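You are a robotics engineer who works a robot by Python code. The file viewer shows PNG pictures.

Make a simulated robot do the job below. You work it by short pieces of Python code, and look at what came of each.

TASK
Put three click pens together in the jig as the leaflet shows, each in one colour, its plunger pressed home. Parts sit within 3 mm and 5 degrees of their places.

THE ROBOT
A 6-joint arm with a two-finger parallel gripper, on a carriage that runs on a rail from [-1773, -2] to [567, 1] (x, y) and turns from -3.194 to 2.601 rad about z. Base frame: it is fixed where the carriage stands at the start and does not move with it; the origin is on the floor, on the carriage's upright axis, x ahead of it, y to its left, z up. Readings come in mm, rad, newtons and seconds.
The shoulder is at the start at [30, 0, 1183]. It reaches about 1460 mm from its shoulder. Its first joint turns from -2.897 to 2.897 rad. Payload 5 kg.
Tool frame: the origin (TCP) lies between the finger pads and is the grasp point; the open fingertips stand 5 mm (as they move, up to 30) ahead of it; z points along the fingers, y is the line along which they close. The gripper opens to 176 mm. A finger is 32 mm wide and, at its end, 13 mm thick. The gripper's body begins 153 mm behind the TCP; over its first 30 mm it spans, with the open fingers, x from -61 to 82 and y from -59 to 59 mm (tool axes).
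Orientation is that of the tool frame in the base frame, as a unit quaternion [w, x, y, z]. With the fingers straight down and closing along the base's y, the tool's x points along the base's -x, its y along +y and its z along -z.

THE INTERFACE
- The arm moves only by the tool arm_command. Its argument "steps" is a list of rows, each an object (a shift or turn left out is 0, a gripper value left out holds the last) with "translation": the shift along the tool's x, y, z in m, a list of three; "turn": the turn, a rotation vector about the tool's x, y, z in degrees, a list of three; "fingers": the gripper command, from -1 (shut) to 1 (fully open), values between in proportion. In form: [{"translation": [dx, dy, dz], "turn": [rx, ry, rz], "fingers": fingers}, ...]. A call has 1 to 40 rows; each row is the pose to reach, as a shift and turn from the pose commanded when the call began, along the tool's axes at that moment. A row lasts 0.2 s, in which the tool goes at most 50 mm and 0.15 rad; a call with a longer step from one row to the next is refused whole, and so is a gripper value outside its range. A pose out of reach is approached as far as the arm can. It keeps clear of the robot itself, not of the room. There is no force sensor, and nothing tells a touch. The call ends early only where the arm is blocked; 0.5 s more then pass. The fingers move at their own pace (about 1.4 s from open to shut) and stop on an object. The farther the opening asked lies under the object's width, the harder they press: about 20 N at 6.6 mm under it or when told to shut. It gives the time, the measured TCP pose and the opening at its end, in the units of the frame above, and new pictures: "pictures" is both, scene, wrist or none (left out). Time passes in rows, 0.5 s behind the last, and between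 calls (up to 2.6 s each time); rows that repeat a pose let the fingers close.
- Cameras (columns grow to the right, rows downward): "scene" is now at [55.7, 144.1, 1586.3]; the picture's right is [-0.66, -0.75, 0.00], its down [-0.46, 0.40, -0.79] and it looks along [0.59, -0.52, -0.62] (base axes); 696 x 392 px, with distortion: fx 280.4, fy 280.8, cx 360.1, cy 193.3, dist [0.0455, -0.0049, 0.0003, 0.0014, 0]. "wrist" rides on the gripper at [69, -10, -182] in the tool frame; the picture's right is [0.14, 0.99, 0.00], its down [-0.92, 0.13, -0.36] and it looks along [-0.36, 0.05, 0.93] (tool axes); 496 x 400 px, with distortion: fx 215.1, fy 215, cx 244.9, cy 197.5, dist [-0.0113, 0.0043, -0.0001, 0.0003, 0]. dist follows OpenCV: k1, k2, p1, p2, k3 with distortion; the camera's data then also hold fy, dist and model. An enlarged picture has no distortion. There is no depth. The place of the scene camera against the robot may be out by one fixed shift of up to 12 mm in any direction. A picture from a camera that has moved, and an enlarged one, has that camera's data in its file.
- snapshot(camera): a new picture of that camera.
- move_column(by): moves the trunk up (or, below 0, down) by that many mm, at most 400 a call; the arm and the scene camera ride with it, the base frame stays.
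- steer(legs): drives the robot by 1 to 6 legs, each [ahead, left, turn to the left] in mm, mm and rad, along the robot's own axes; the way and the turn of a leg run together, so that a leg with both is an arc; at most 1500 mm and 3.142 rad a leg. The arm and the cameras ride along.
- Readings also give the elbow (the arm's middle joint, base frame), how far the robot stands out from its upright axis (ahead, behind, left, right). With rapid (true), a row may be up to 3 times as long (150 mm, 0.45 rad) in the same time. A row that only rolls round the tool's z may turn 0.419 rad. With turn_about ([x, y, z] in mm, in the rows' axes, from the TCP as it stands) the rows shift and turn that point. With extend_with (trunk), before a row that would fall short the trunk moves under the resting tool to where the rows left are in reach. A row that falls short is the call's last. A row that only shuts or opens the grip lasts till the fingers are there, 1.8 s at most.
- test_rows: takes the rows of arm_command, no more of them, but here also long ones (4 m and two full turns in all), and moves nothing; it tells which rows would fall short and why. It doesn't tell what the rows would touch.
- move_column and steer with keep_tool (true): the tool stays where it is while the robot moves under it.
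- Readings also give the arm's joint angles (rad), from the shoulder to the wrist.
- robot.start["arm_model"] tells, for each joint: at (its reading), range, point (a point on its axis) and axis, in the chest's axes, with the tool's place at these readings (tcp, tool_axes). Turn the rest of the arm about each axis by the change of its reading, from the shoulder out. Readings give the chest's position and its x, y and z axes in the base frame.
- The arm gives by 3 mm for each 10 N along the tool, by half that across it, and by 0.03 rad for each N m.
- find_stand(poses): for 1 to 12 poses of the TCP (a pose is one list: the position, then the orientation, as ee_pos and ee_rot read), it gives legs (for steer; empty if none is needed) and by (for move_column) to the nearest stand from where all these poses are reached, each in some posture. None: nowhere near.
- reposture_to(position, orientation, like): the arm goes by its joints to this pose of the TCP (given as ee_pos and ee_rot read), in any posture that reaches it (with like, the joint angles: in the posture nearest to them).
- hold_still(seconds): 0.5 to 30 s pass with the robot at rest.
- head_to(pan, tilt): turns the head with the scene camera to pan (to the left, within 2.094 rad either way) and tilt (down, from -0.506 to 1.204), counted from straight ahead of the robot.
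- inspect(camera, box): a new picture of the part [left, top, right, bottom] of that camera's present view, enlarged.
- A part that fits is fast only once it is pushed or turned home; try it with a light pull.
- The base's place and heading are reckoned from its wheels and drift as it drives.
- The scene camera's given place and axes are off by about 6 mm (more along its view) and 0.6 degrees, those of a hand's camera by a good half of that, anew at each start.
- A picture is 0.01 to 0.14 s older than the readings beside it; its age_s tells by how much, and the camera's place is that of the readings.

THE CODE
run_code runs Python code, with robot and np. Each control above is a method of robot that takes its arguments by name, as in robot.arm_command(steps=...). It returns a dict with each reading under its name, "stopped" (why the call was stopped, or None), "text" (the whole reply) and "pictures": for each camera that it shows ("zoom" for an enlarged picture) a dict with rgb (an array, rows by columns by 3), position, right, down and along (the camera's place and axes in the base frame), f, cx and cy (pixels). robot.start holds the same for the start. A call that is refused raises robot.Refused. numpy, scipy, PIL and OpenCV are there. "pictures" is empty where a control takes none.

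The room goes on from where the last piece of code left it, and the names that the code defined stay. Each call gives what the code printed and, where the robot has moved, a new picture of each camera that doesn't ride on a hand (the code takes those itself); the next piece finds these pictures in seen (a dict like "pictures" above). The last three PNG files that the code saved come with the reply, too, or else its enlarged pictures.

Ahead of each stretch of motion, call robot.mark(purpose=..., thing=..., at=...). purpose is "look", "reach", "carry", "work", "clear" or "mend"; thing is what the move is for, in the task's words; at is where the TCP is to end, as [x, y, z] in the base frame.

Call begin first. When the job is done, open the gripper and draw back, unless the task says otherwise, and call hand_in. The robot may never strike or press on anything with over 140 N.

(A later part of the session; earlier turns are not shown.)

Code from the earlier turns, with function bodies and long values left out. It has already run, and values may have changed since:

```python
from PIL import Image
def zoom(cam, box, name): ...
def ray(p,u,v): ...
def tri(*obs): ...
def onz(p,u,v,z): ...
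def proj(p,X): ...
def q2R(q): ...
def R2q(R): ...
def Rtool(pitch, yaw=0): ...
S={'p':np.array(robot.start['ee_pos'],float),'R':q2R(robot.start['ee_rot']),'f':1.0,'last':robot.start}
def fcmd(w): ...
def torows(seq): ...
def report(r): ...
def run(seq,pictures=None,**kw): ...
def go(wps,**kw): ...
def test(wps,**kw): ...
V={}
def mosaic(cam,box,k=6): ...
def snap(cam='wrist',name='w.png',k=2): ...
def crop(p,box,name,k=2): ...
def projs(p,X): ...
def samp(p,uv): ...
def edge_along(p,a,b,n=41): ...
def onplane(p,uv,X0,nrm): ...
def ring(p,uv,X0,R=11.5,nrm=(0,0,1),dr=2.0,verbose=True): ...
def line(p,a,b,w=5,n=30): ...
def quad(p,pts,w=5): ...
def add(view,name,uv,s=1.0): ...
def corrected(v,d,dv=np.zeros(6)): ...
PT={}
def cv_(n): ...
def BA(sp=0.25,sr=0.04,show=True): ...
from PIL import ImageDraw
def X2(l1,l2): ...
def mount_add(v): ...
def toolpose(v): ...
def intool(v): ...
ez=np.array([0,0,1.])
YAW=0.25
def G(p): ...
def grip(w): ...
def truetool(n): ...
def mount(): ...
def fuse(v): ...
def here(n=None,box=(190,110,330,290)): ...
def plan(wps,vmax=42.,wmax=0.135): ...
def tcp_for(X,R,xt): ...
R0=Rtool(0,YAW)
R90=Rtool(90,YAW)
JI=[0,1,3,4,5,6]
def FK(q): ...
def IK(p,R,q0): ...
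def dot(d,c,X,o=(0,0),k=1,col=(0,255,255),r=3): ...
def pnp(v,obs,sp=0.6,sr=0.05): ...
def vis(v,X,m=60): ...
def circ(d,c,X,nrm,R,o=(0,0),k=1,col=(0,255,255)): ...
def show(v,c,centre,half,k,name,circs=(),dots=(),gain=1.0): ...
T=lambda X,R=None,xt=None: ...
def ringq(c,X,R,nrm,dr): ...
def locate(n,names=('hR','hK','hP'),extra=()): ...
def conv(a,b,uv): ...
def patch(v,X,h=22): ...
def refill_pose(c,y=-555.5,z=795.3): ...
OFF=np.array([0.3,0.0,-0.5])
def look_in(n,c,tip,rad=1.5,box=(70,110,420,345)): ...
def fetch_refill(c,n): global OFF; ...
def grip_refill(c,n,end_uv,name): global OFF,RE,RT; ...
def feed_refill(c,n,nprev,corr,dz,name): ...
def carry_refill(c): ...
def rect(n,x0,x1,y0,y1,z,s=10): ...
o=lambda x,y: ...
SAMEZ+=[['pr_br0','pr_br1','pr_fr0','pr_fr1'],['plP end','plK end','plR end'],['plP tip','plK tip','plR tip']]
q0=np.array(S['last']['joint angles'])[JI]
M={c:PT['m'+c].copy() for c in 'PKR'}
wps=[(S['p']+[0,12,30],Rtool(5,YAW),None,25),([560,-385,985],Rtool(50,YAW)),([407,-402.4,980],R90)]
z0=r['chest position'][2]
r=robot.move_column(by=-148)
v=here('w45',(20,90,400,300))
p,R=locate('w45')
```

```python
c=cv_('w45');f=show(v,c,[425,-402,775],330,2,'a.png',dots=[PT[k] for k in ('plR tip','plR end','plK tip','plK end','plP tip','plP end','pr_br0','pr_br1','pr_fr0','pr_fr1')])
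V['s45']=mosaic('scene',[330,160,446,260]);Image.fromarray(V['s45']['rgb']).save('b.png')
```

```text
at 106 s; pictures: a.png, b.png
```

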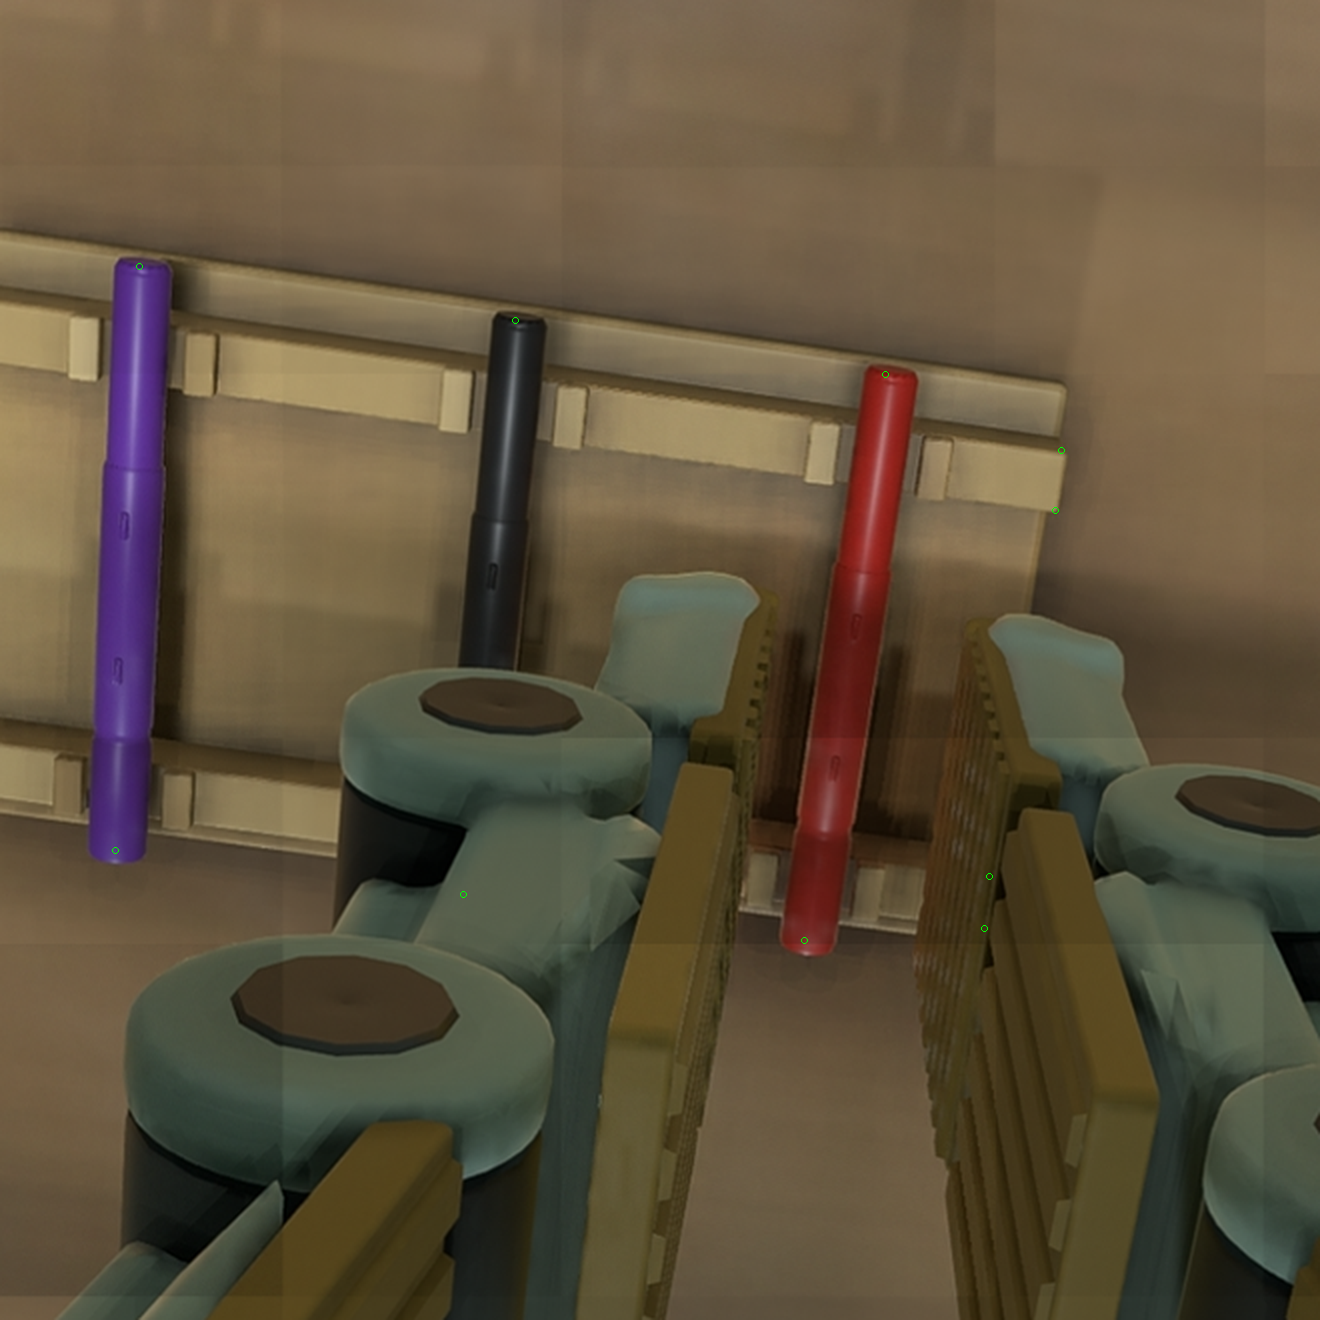

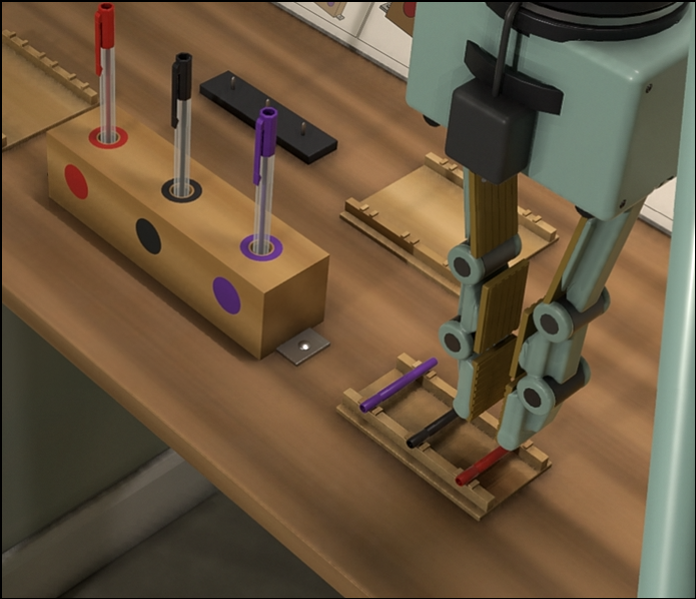

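```python
p0=S['p']+[0,-0.3,0]
r=go([(p0-[0,0,20],R90,None,14),(p0-[0,0,35.5],R90,None,7)])
def at_plunger(n,c):
    v=here(n,(60,130,330,270));p,R=locate(n);cc=cv_(n)
    ks=['pl%s tip'%c,'pl%s end'%c]
    f=show(v,cc,(PT[ks[0]]+PT[ks[1]])/2,230,3,'a.png',dots=[PT[k] for k in ks+['pr_br0','pr_br1']],gain=1.2)
    print([R.T@(PT[k]-p) for k in ks]);return f
f=at_plunger('w46','R')
```

```text
t 107.7 pos [ 406.3 -403.6  795.9] err [-0.7 -0.9 -1.8] rot err(deg,base) [0.08 0.24 0.15] w 16.1 stopped None
  joints [0.819, 0.545, 0.0, 2.309, -0.002, 0.29, -2.393] chest [-0.2, -1.0, 1035.6]
tcp [ 405.81 -402.67  796.04] off [-1.19  0.03 -1.66] rot off [0.05 0.18 0.11]
located [] tcp [ 405.81 -402.67  796.04] off [-1.19  0.03 -1.66] rot off [0.05 0.18 0.11] res 0.0
[array([-27.83,  -1.57,  20.8 ]), array([30.12, -1.45, 21.15])]
at 108 s; pictures: scene, a.png
```

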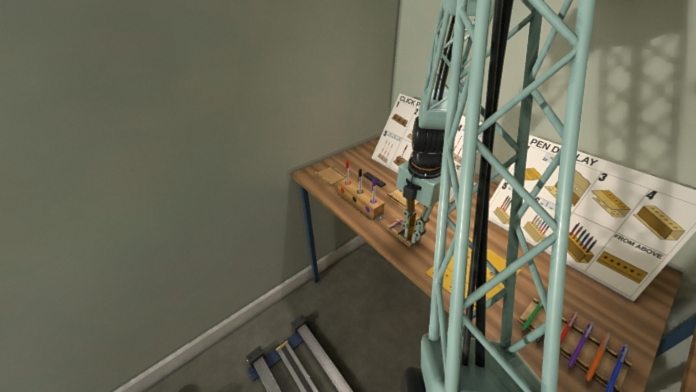

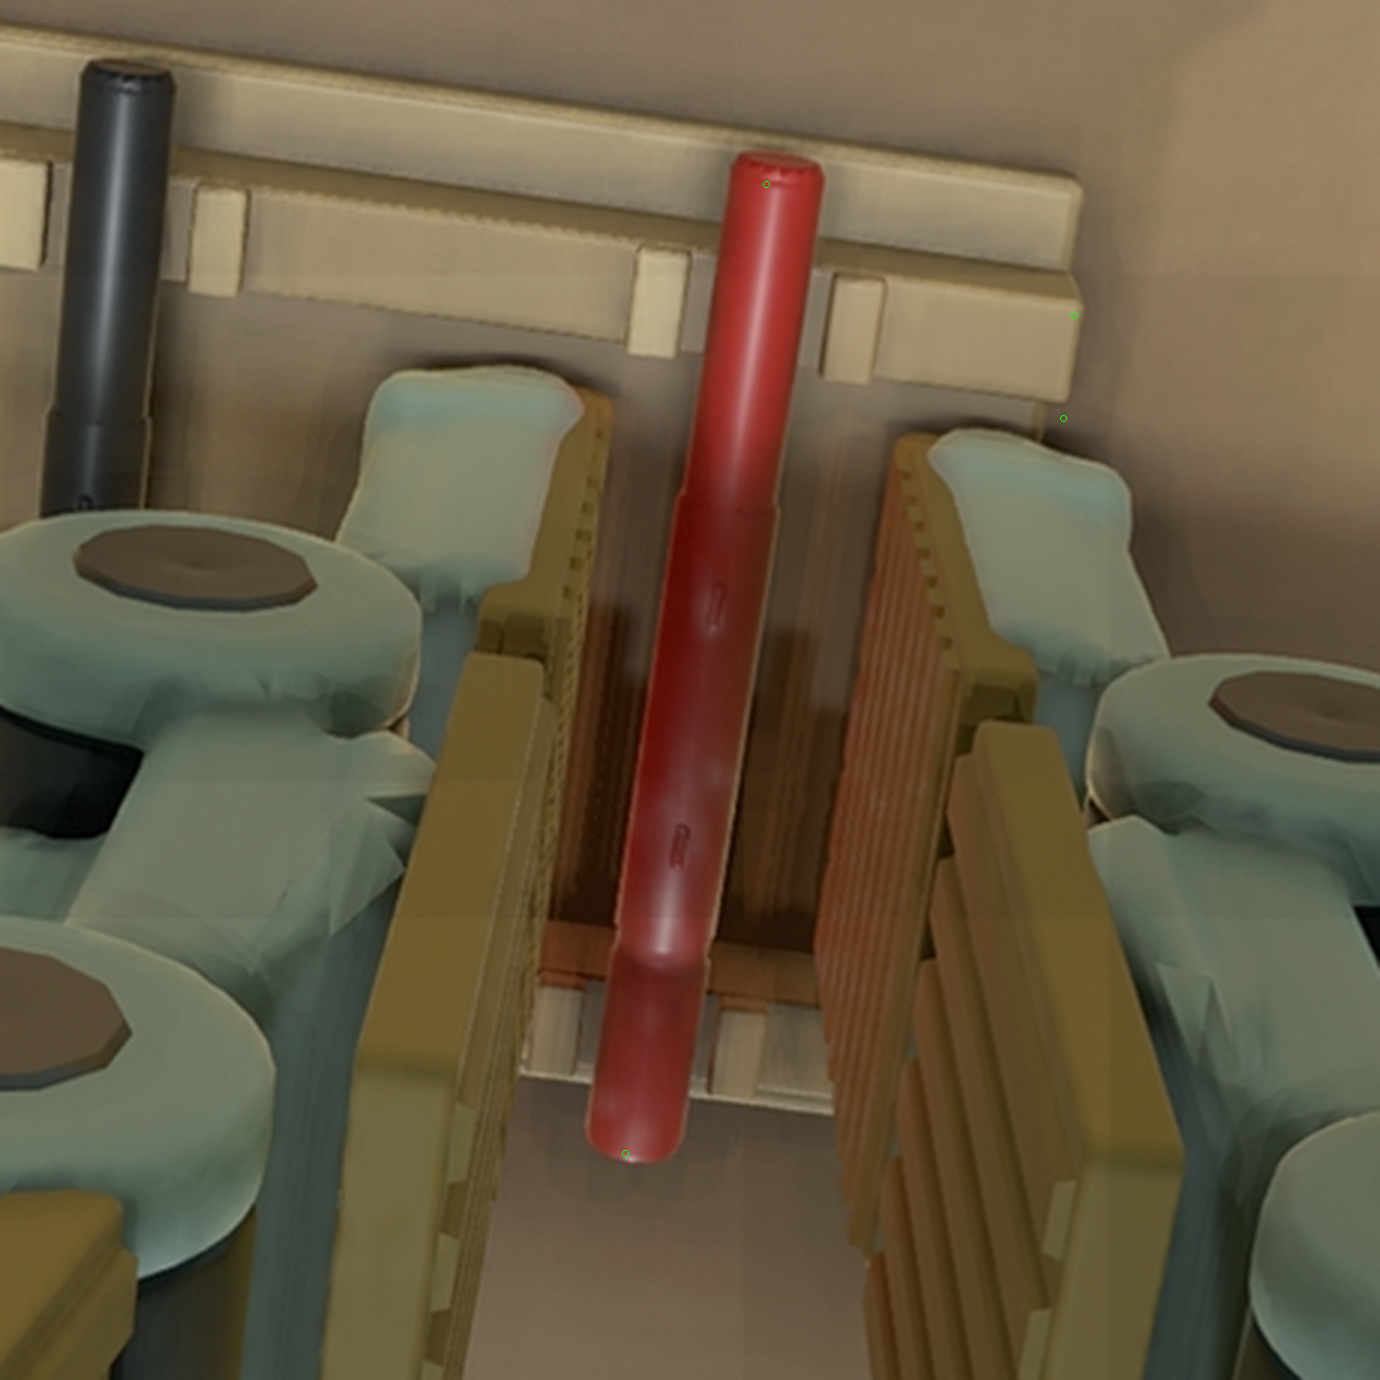

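```python
p,R=locate('w46',extra=[('plR end',f(778,168),1),('plR tip',f(636,1138),1.5),('plK end',f(129,73),1),('pr_br0',f(1082,303),1.5),('pr_br1',f(1069,402),1.5)])
print([R.T@(PT[k]-p) for k in ('plR tip','plR end')])
p1=S['p']+[0.7,-0.8,0]
r=run([(p1,R90,fcmd(11)),(p1,R90,-1.0)])
f=at_plunger('w47','R')
```

```text
located ['plR end', 'plR tip', 'plK end', 'pr_br0', 'pr_br1'] tcp [ 406.24 -401.82  796.52] off [-0.76  0.88 -1.18] rot off [0.07 0.17 0.12] res 1.34
[array([-26.97,  -1.14,  21.3 ]), array([30.97, -1.01, 21.62])]
t 108.3 pos [ 407.9 -403.   795.9] err [ 0.2  0.5 -1.8] rot err(deg,base) [-0.    0.16  0.15] w 5.3 stopped None
  joints [0.819, 0.546, 0.0, 2.307, -0.003, 0.29, -2.393] chest [-0.2, -1.0, 1035.6]
tcp [ 407.78 -402.78  795.84] off [ 0.08  0.72 -1.86] rot off [0.03 0.2  0.18]
located [] tcp [ 407.78 -402.78  795.84] off [ 0.08  0.72 -1.86] rot off [0.03 0.2  0.18] res 0.0
[array([-27.95,   0.36,  20.61]), array([30.  ,  0.55, 20.98])]
at 108 s; pictures: scene, a.png
```

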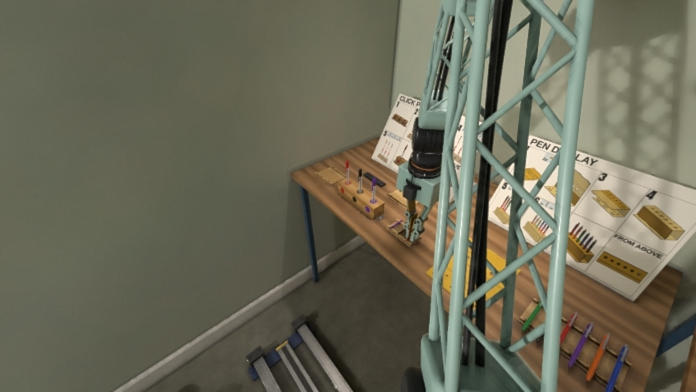

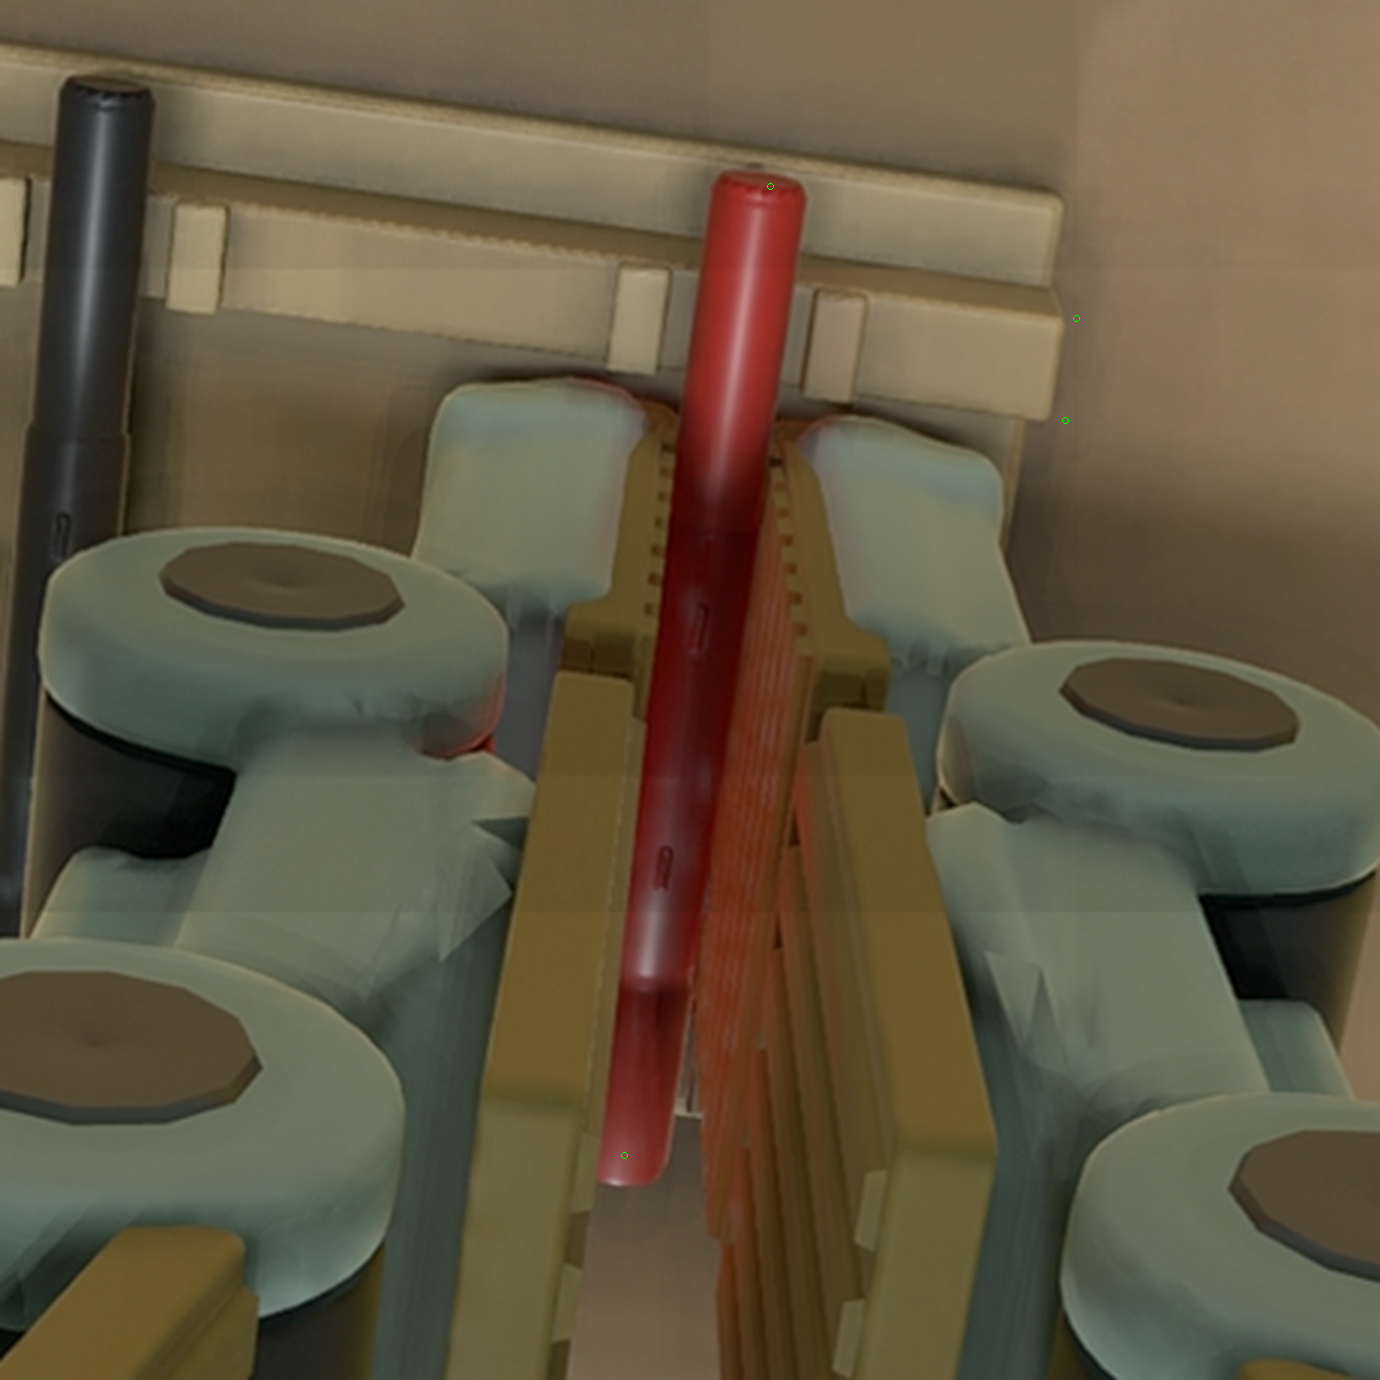

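```python
obs47=[('plK end',f(108,89),1),('pr_br0',f(1061,320),1.5),('pr_br1',f(1049,419),1.5)]
e_uv,t_uv=f(760,185),f(619,1163)
V['w47b']=mosaic('wrist',[0,60,330,290]);fuse(V['w47b']);V['w47b']['cmd']=V['w47']['cmd']
c=cv_('w47b');im=Image.fromarray(V['w47b']['rgb']);d=ImageDraw.Draw(im);dot(d,c,[PT[k] for k in ('jBR','jFR','jbotFR','hP','plP end','plP tip','rr4')],r=6)
im.crop((0,0,1300,im.height)).save('a.png')
```

```text
at 108 s; pictures: a.png
```

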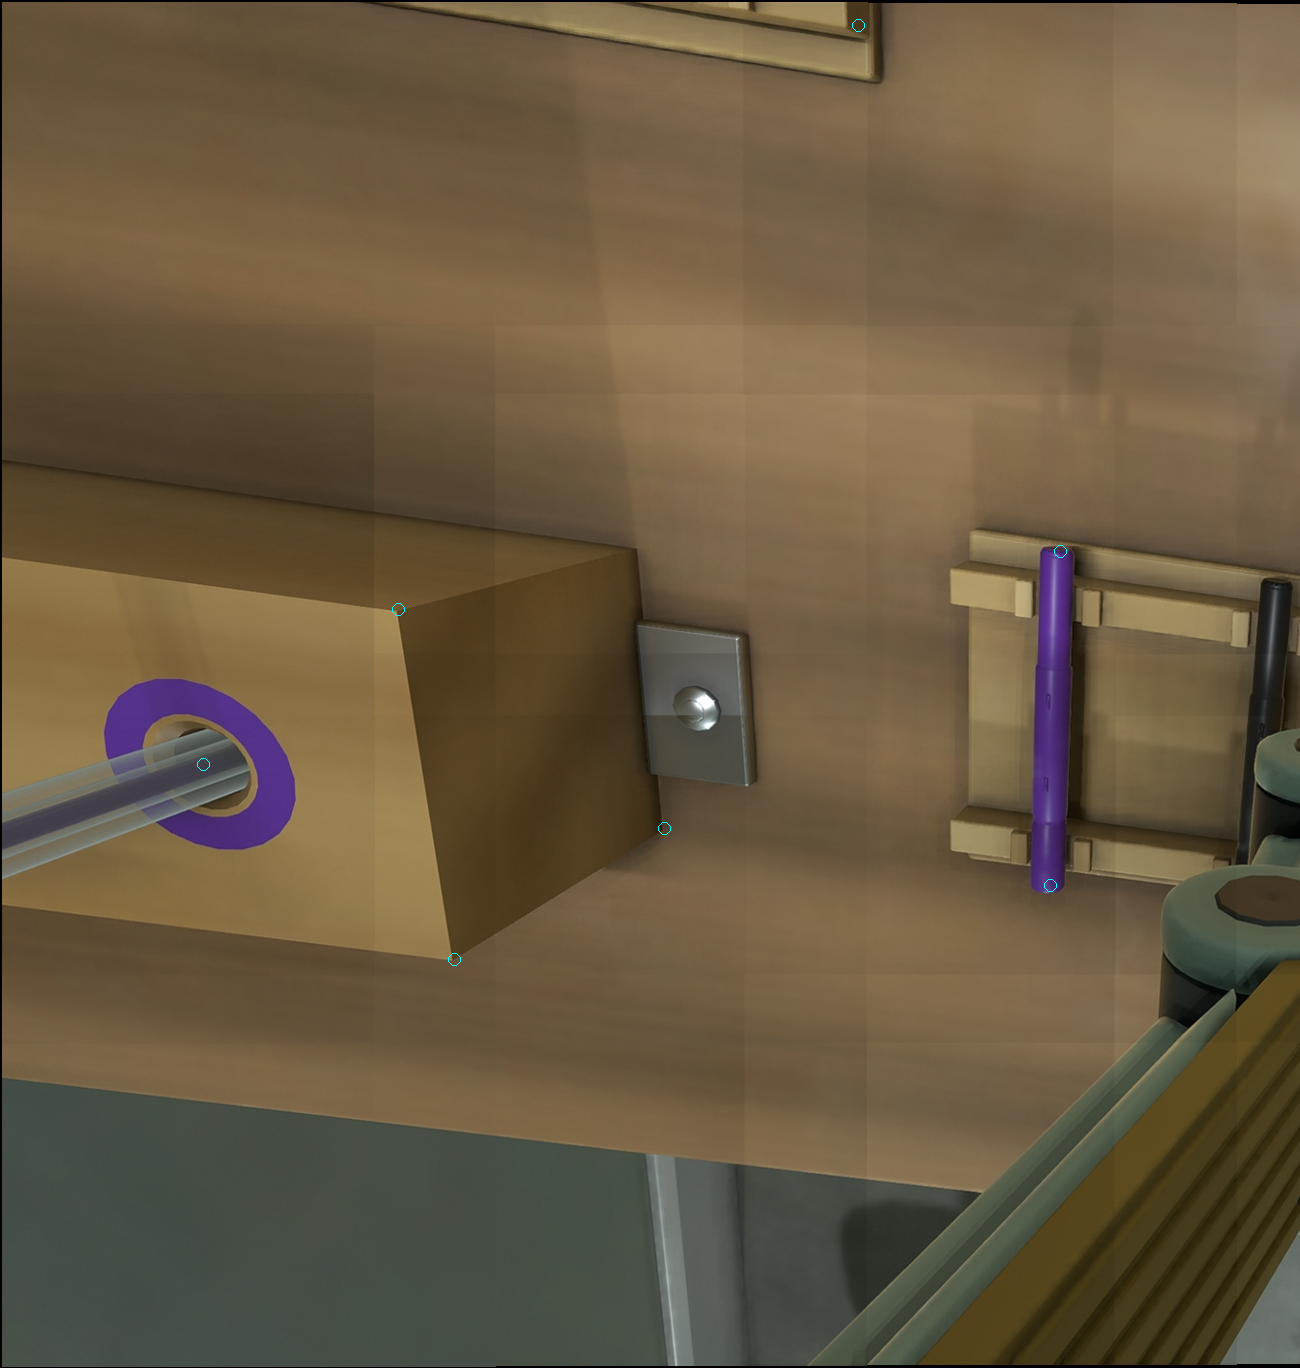

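```python
p,R=locate('w47b',extra=[(n,conv('w47','w47b',u),s) for n,u,s in obs47]+[('jBR',(398,610),1),('jFR',(454,960),1),('jbotFR',(663,830),1.5),('plP end',(1057,551),1),('plR end',conv('w47','w47b',e_uv),3)])
def plunger_in_hand(c,n,nb,e_uv,t_uv):
    p,R=truetool(nb);zt,ze=[(R.T@(PT['pl%s %s'%(c,k)]-p))[2] for k in ('tip','end')];t=intool(V[n])
    a=onplane(t,t_uv,[0,0,zt],ez)[0];b=onplane(t,e_uv,[0,0,ze],ez)[0];print('tip',a,'end',b,'len',np.linalg.norm(a-b));return a,b
LT,LE=plunger_in_hand('R','w47','w47b',e_uv,t_uv)
def carry_plunger(c,name):
    global Rp,OFF
    d=(LT-LE)/np.linalg.norm(LT-LE);Rp=Rtool(np.degrees(np.arctan2(d[2],-d[0])),YAW);print('axis in base',Rp@d)
    OFF=np.array([0.3,-0.2,-1.0]);x=M[c][0];end=G(tcp_for(M[c]+[0,0,3.5],Rp,LT));p0=S['p'].copy()
    wps=[(p0+[0,0,45],R90,None,20),([p0[0]+45,-395,945],Rtool(60,YAW)),([x-25,-372,975],Rtool(8,YAW)),(end+[0,0,12],Rp,None,18),(end,Rp,None,7)]
    seq=plan(wps);print('tip path',[np.round(p+R@LT).tolist() for p,R,_ in seq if (p+R@LT)[0]>510])
    robot.mark(purpose='carry',thing=name,at=end.tolist())
    return run(seq)
r=carry_plunger('R','red plunger')
def look_pl(n,c):
    v=here('w'+n,(70,130,420,345));p,R=locate('w'+n,names=('hR','hK','hP','dR','dK','dP'));cc=cv_('w'+n)
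    print('tip - mouth',p+R@LT-M[c])
    f=show(v,cc,M[c]+[0,0,2],70,7,'b.png',[(p+R@LT,ez,3.0),(M[c],ez,3.3),(M[c],ez,4.7)],gain=1.5)
    V['s'+n]=mosaic('scene',[310,130,426,230]);locate('s'+n)
    Image.fromarray(V['s'+n]['rgb']).save('a.png')
    fs=show(V['s'+n],cv_('s'+n),M[c]+[0,0,4],45,11,'c.png',[(p+R@LT,ez,3.0),(M[c],ez,4.7)],gain=1.3)
    return p,R,f,fs
p,R,f,fs=look_pl('48','R')
```

```text
located ['plK end', 'pr_br0', 'pr_br1', 'jBR', 'jFR', 'jbotFR', 'plP end', 'plR end', 'hP'] tcp [ 407.18 -402.92  796.19] off [-0.52  0.58 -1.51] rot off [0.03 0.25 0.12] res 2.25
tip [-28.68   0.13  20.96] end [29.95 -0.   21.32] len 58.63331048193453
axis in base [-0. -0. -1.]
tip path [[528.0, -383.0, 919.0], [564.0, -384.0, 923.0], [600.0, -386.0, 928.0], [636.0, -387.0, 933.0], [672.0, -388.0, 939.0], [700.0, -390.0, 939.0], [714.0, -392.0, 930.0], [722.0, -394.0, 922.0], [722.0, -394.0, 915.0], [722.0, -394.0, 913.0]]
t 112.5 pos [ 721.2 -372.2  939.4] err [-0.94  0.44 -1.9 ] rot err(deg,base) [0.01 0.   0.55] w 5.3 stopped None
  joints [0.058, 0.929, 0.0, 2.004, -1.639, 1.564, -0.208] chest [-0.1, -1.0, 1035.7]
tcp [ 721.12 -371.82  939.39] off [-1.02  0.82 -1.91] rot off [-0.01 -0.04  0.43]
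located ['hR', 'dR', 'dK'] tcp [ 721.55 -372.39  940.08] off [-0.58  0.25 -1.22] rot off [-0.03 -0.06  0.42] res 0.25
tip - mouth [-0.7   0.44  3.29]
scene ['hR', 'hP'] [ 0.02  0.01  0.01  0.02 -0.13  0.01]
at 113 s; pictures: scene, b.png, a.png, c.png
```

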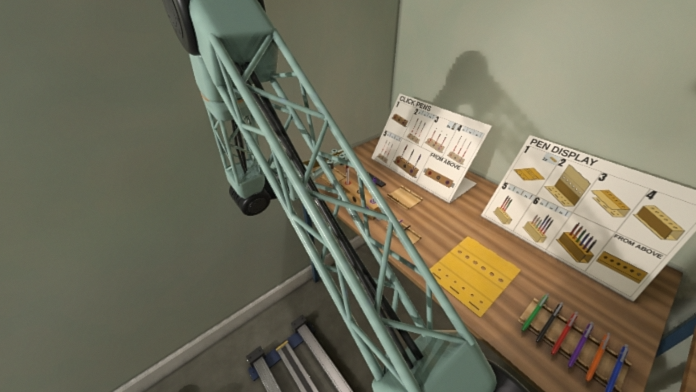

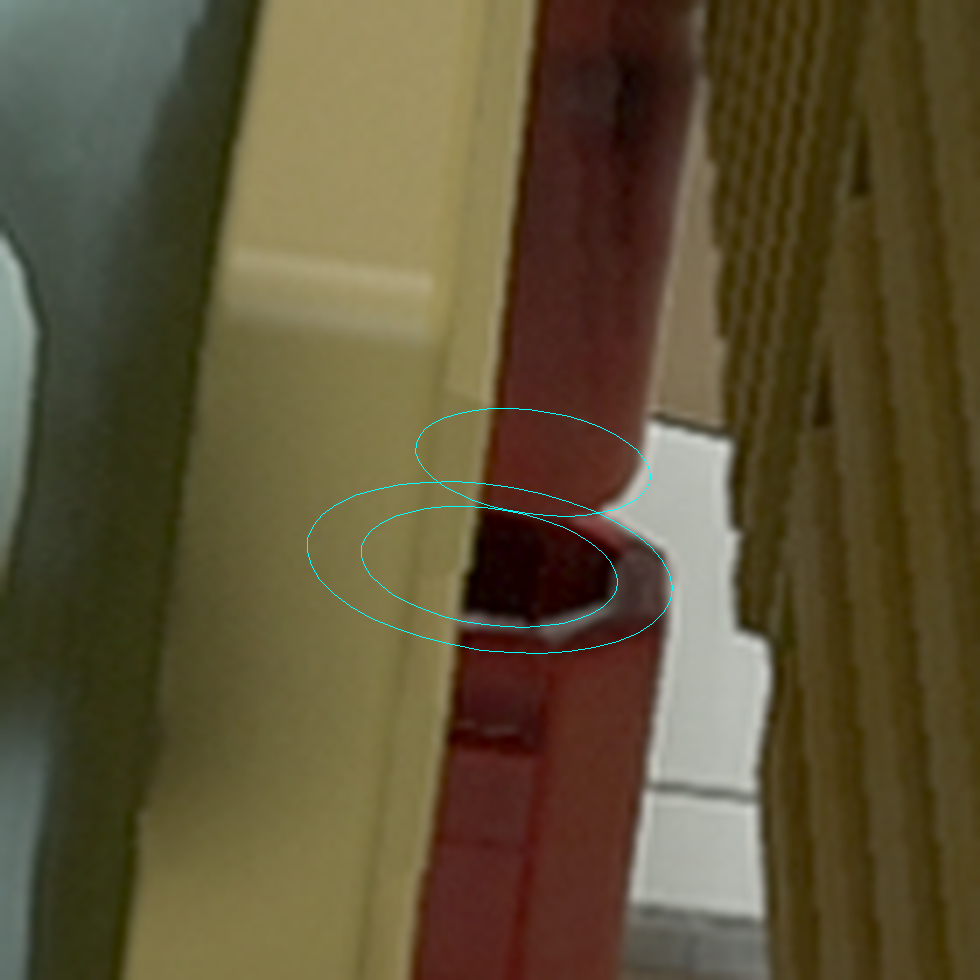

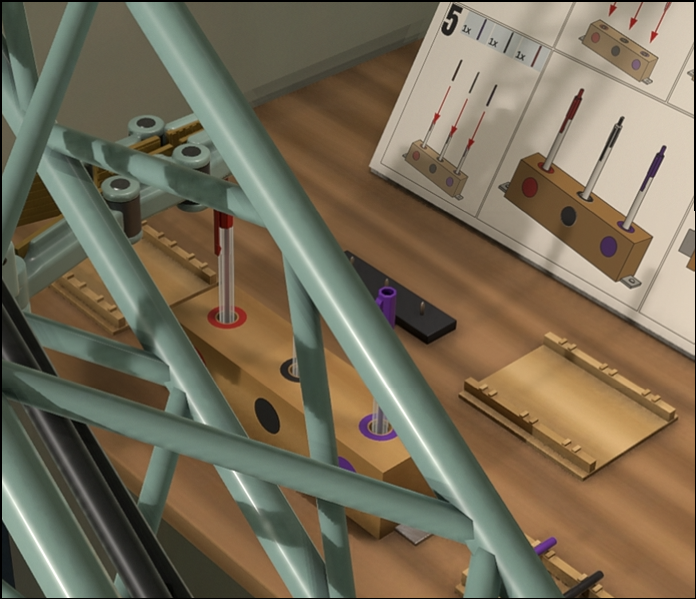

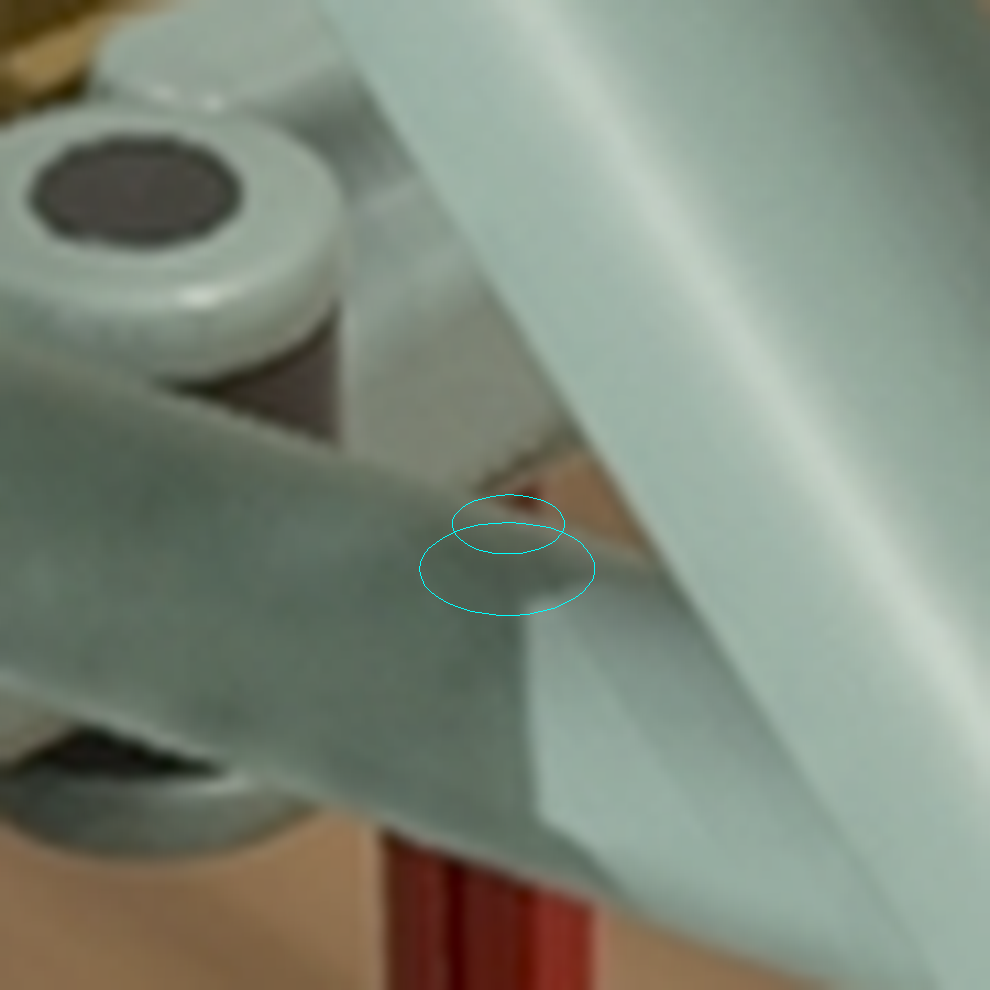

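```python
cs=cv_('s48');u=projs(cs,M['R']+[0,0,15])[0];o=(int(u[0]-70),int(u[1]-70));k=8
im=Image.fromarray(V['s48']['rgb']).crop((o[0],o[1],o[0]+140,o[1]+140)).resize((140*k,140*k),Image.BICUBIC);d=ImageDraw.Draw(im)
def seg(d,c,a,b,o,k,col):
    uu=(projs(c,[a,b])-np.array(o)+0.5)*k-0.5;d.line([tuple(x) for x in uu],fill=col)
W=lambda x:p+R@np.array(x,float)
for y,col in ((15.6,(255,255,0)),(2.7,(255,128,0))):
    for a,b in (([-16,y,-15],[-16,y,28]),([-16,y,28],[16,y,28]),([16,y,28],[16,y,-15])): seg(d,cs,W(a),W(b),o,k,col)
seg(d,cs,W(LT),W(LE),o,k,(0,255,0));circ(d,cs,W(LT),ez,3,o,k);circ(d,cs,M['R'],ez,4.7,o,k)
dot(d,cs,[W([20,s*19.6,z]) for s in (-1,1) for z in (-25,-73)],o,k)
im.save('a.png')
show(V['w48'],intool(V['w48']),[0,0,21],260,2,'b.png',[(LE,[1,0,0],2.7),(LT,[1,0,0],3)],gain=1.4)
```

```text
at 113 s; pictures: a.png, b.png
```

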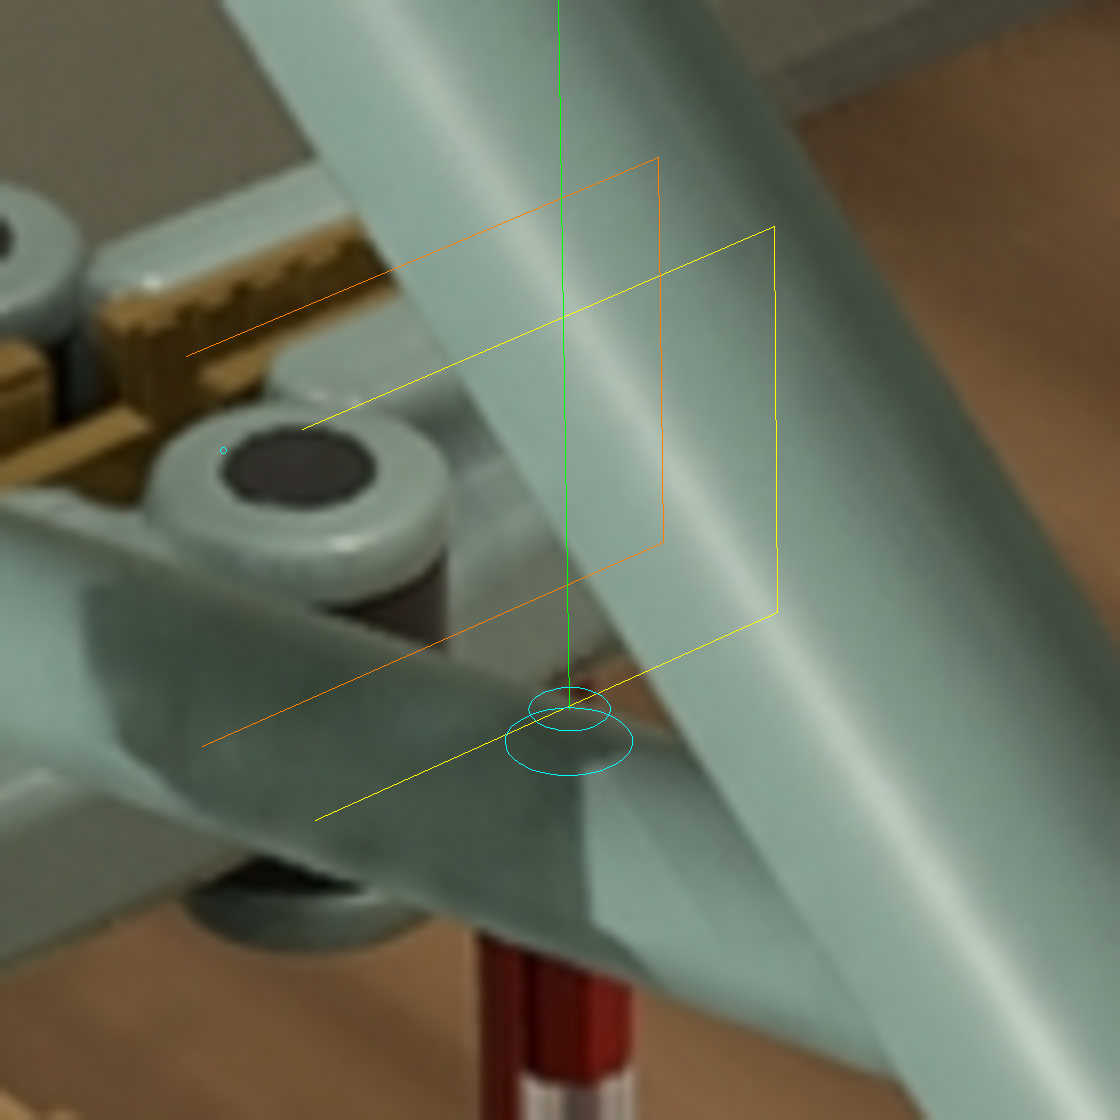

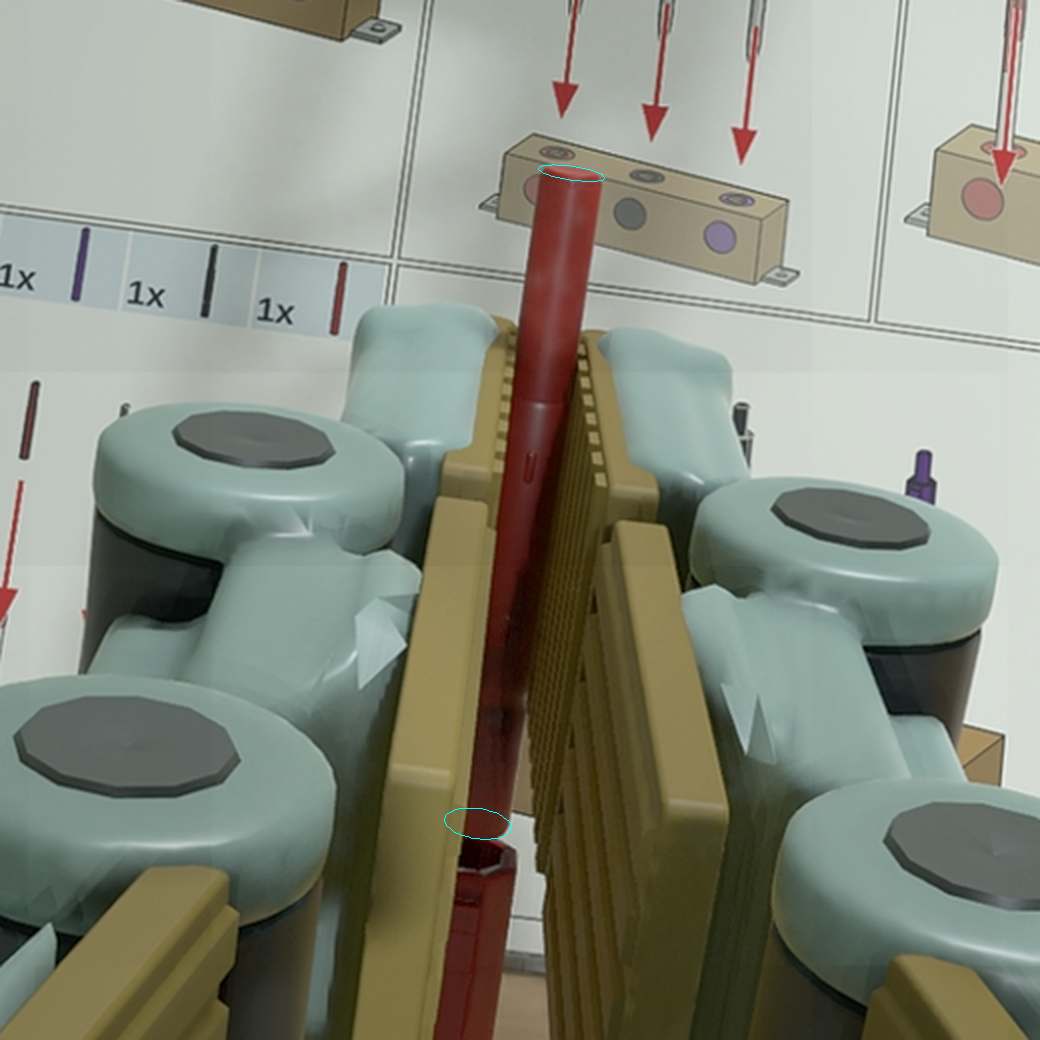

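```python
r=run([(S['p']+[0.6,-0.6,-2.2],Rp,-1.)])
p,R,f,fs=look_pl('49','R')
```

```text
t 113.0 pos [ 721.9 -373.2  937.3] err [-0.84  0.04 -1.8 ] rot err(deg,base) [ 0.01 -0.11  0.21] w 5.3 stopped None
  joints [0.059, 0.932, 0.0, 2.0, -1.639, 1.564, -0.208] chest [-0.2, -1.1, 1035.6]
tcp [ 722.08 -373.    937.79] off [-0.65  0.25 -1.32] rot off [ 0.02 -0.06  0.28]
located ['hR', 'dR', 'dK'] tcp [ 722.04 -373.23  937.99] off [-0.7   0.01 -1.11] rot off [ 0.01 -0.08  0.26] res 0.33
tip - mouth [-0.26 -0.39  1.18]
scene ['hR', 'hP'] [ 0.02 -0.    0.01 -0.05 -0.16  0.01]
at 113 s; pictures: scene, b.png, a.png, c.png
```

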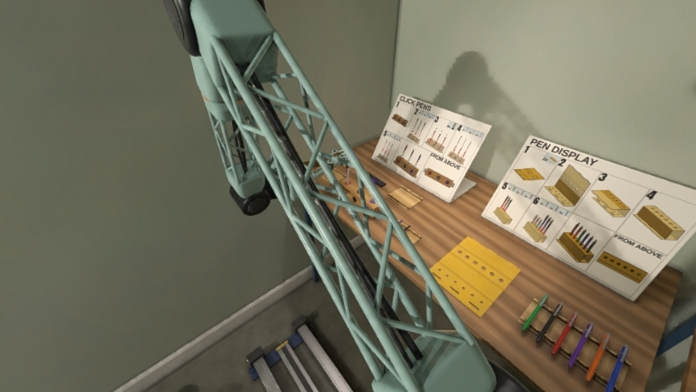

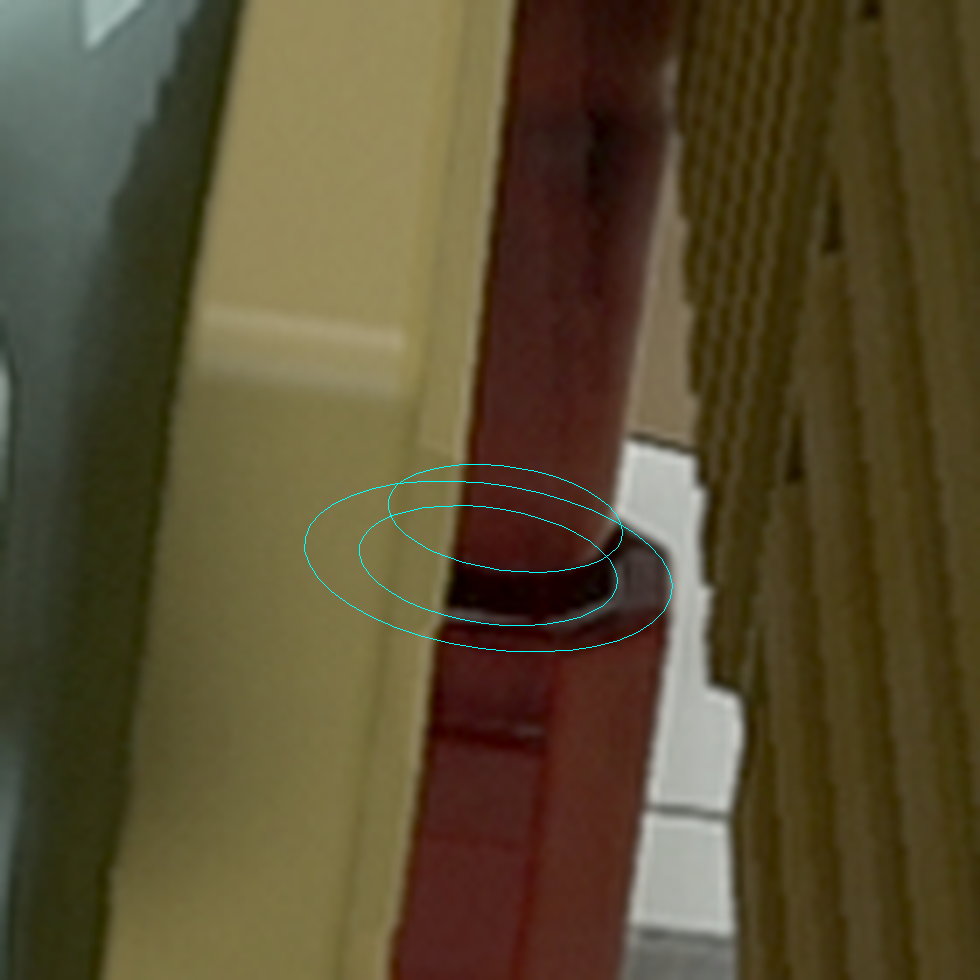

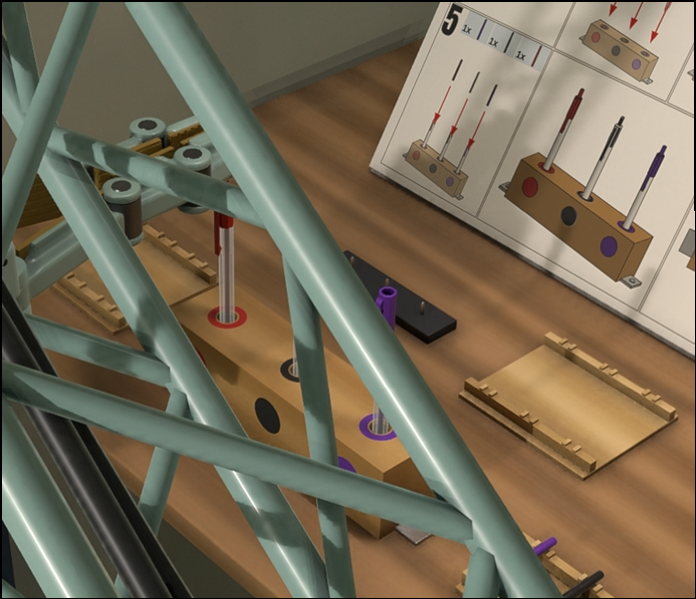

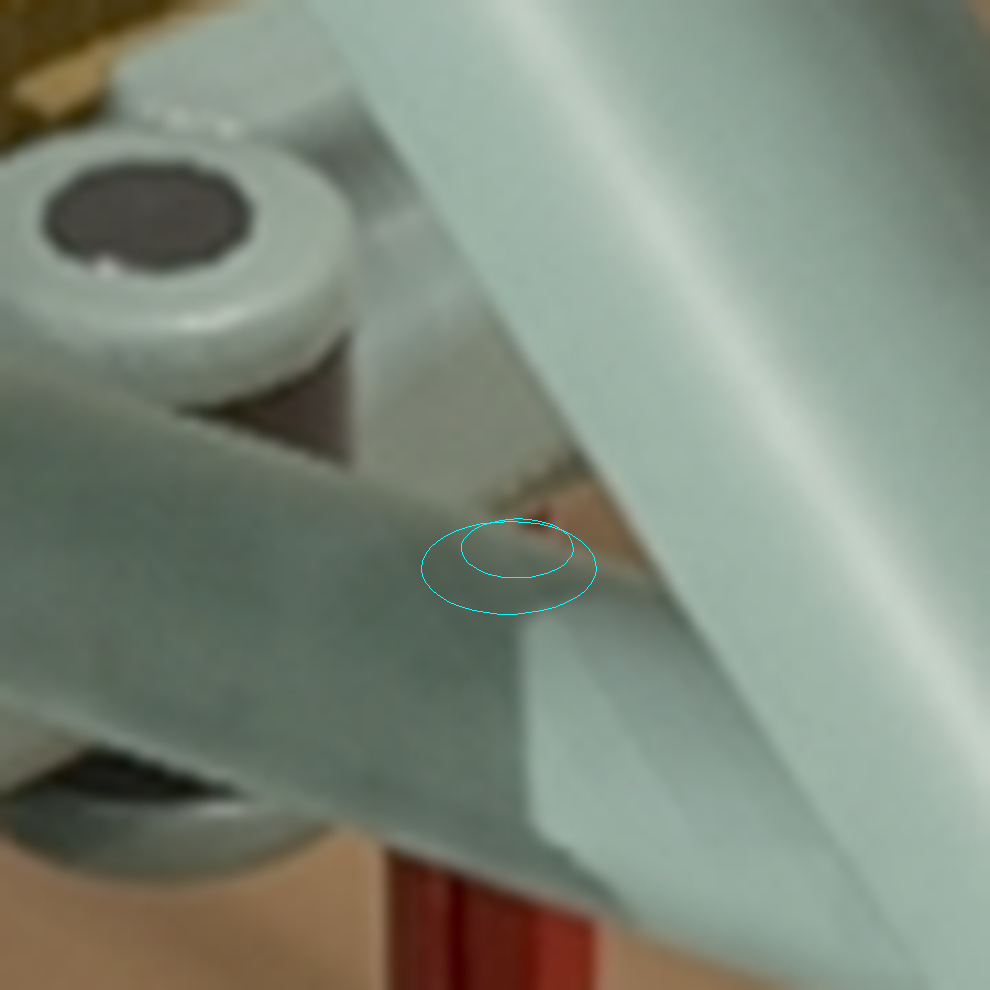

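```python
p0=S['p']+[0.15,0.1,0]
r=run([(p0-[0,0,z],Rp,-1.) for z in (2,4.5,7.5,10)])
p,R,f,fs=look_pl('50','R')
show(V['w50'],intool(V['w50']),[0,0,21],260,2,'a.png',[(LE,[1,0,0],2.7)],gain=1.4)
```

```text
t 114.2 pos [ 722.1 -373.3  926.5] err [-0.79 -0.16 -2.6 ] rot err(deg,base) [-0.05 -0.06  0.27] w 5.3 stopped None
  joints [0.058, 0.948, 0.0, 1.995, -1.637, 1.566, -0.195] chest [-0.2, -1.0, 1035.6]
tcp [ 722.21 -372.29  927.12] off [-0.68  0.85 -1.98] rot off [ 0.06 -0.08  0.34]
located ['hR', 'hP', 'dR'] tcp [ 722.67 -372.49  927.53] off [-0.22  0.66 -1.57] rot off [ 0.05 -0.13  0.31] res 0.33
tip - mouth [ 0.41  0.38 -9.29]
scene ['hR', 'hK'] [ 0.03  0.    0.    0.03 -0.2  -0.  ]
at 114 s; pictures: scene, b.png, c.png, a.png
```

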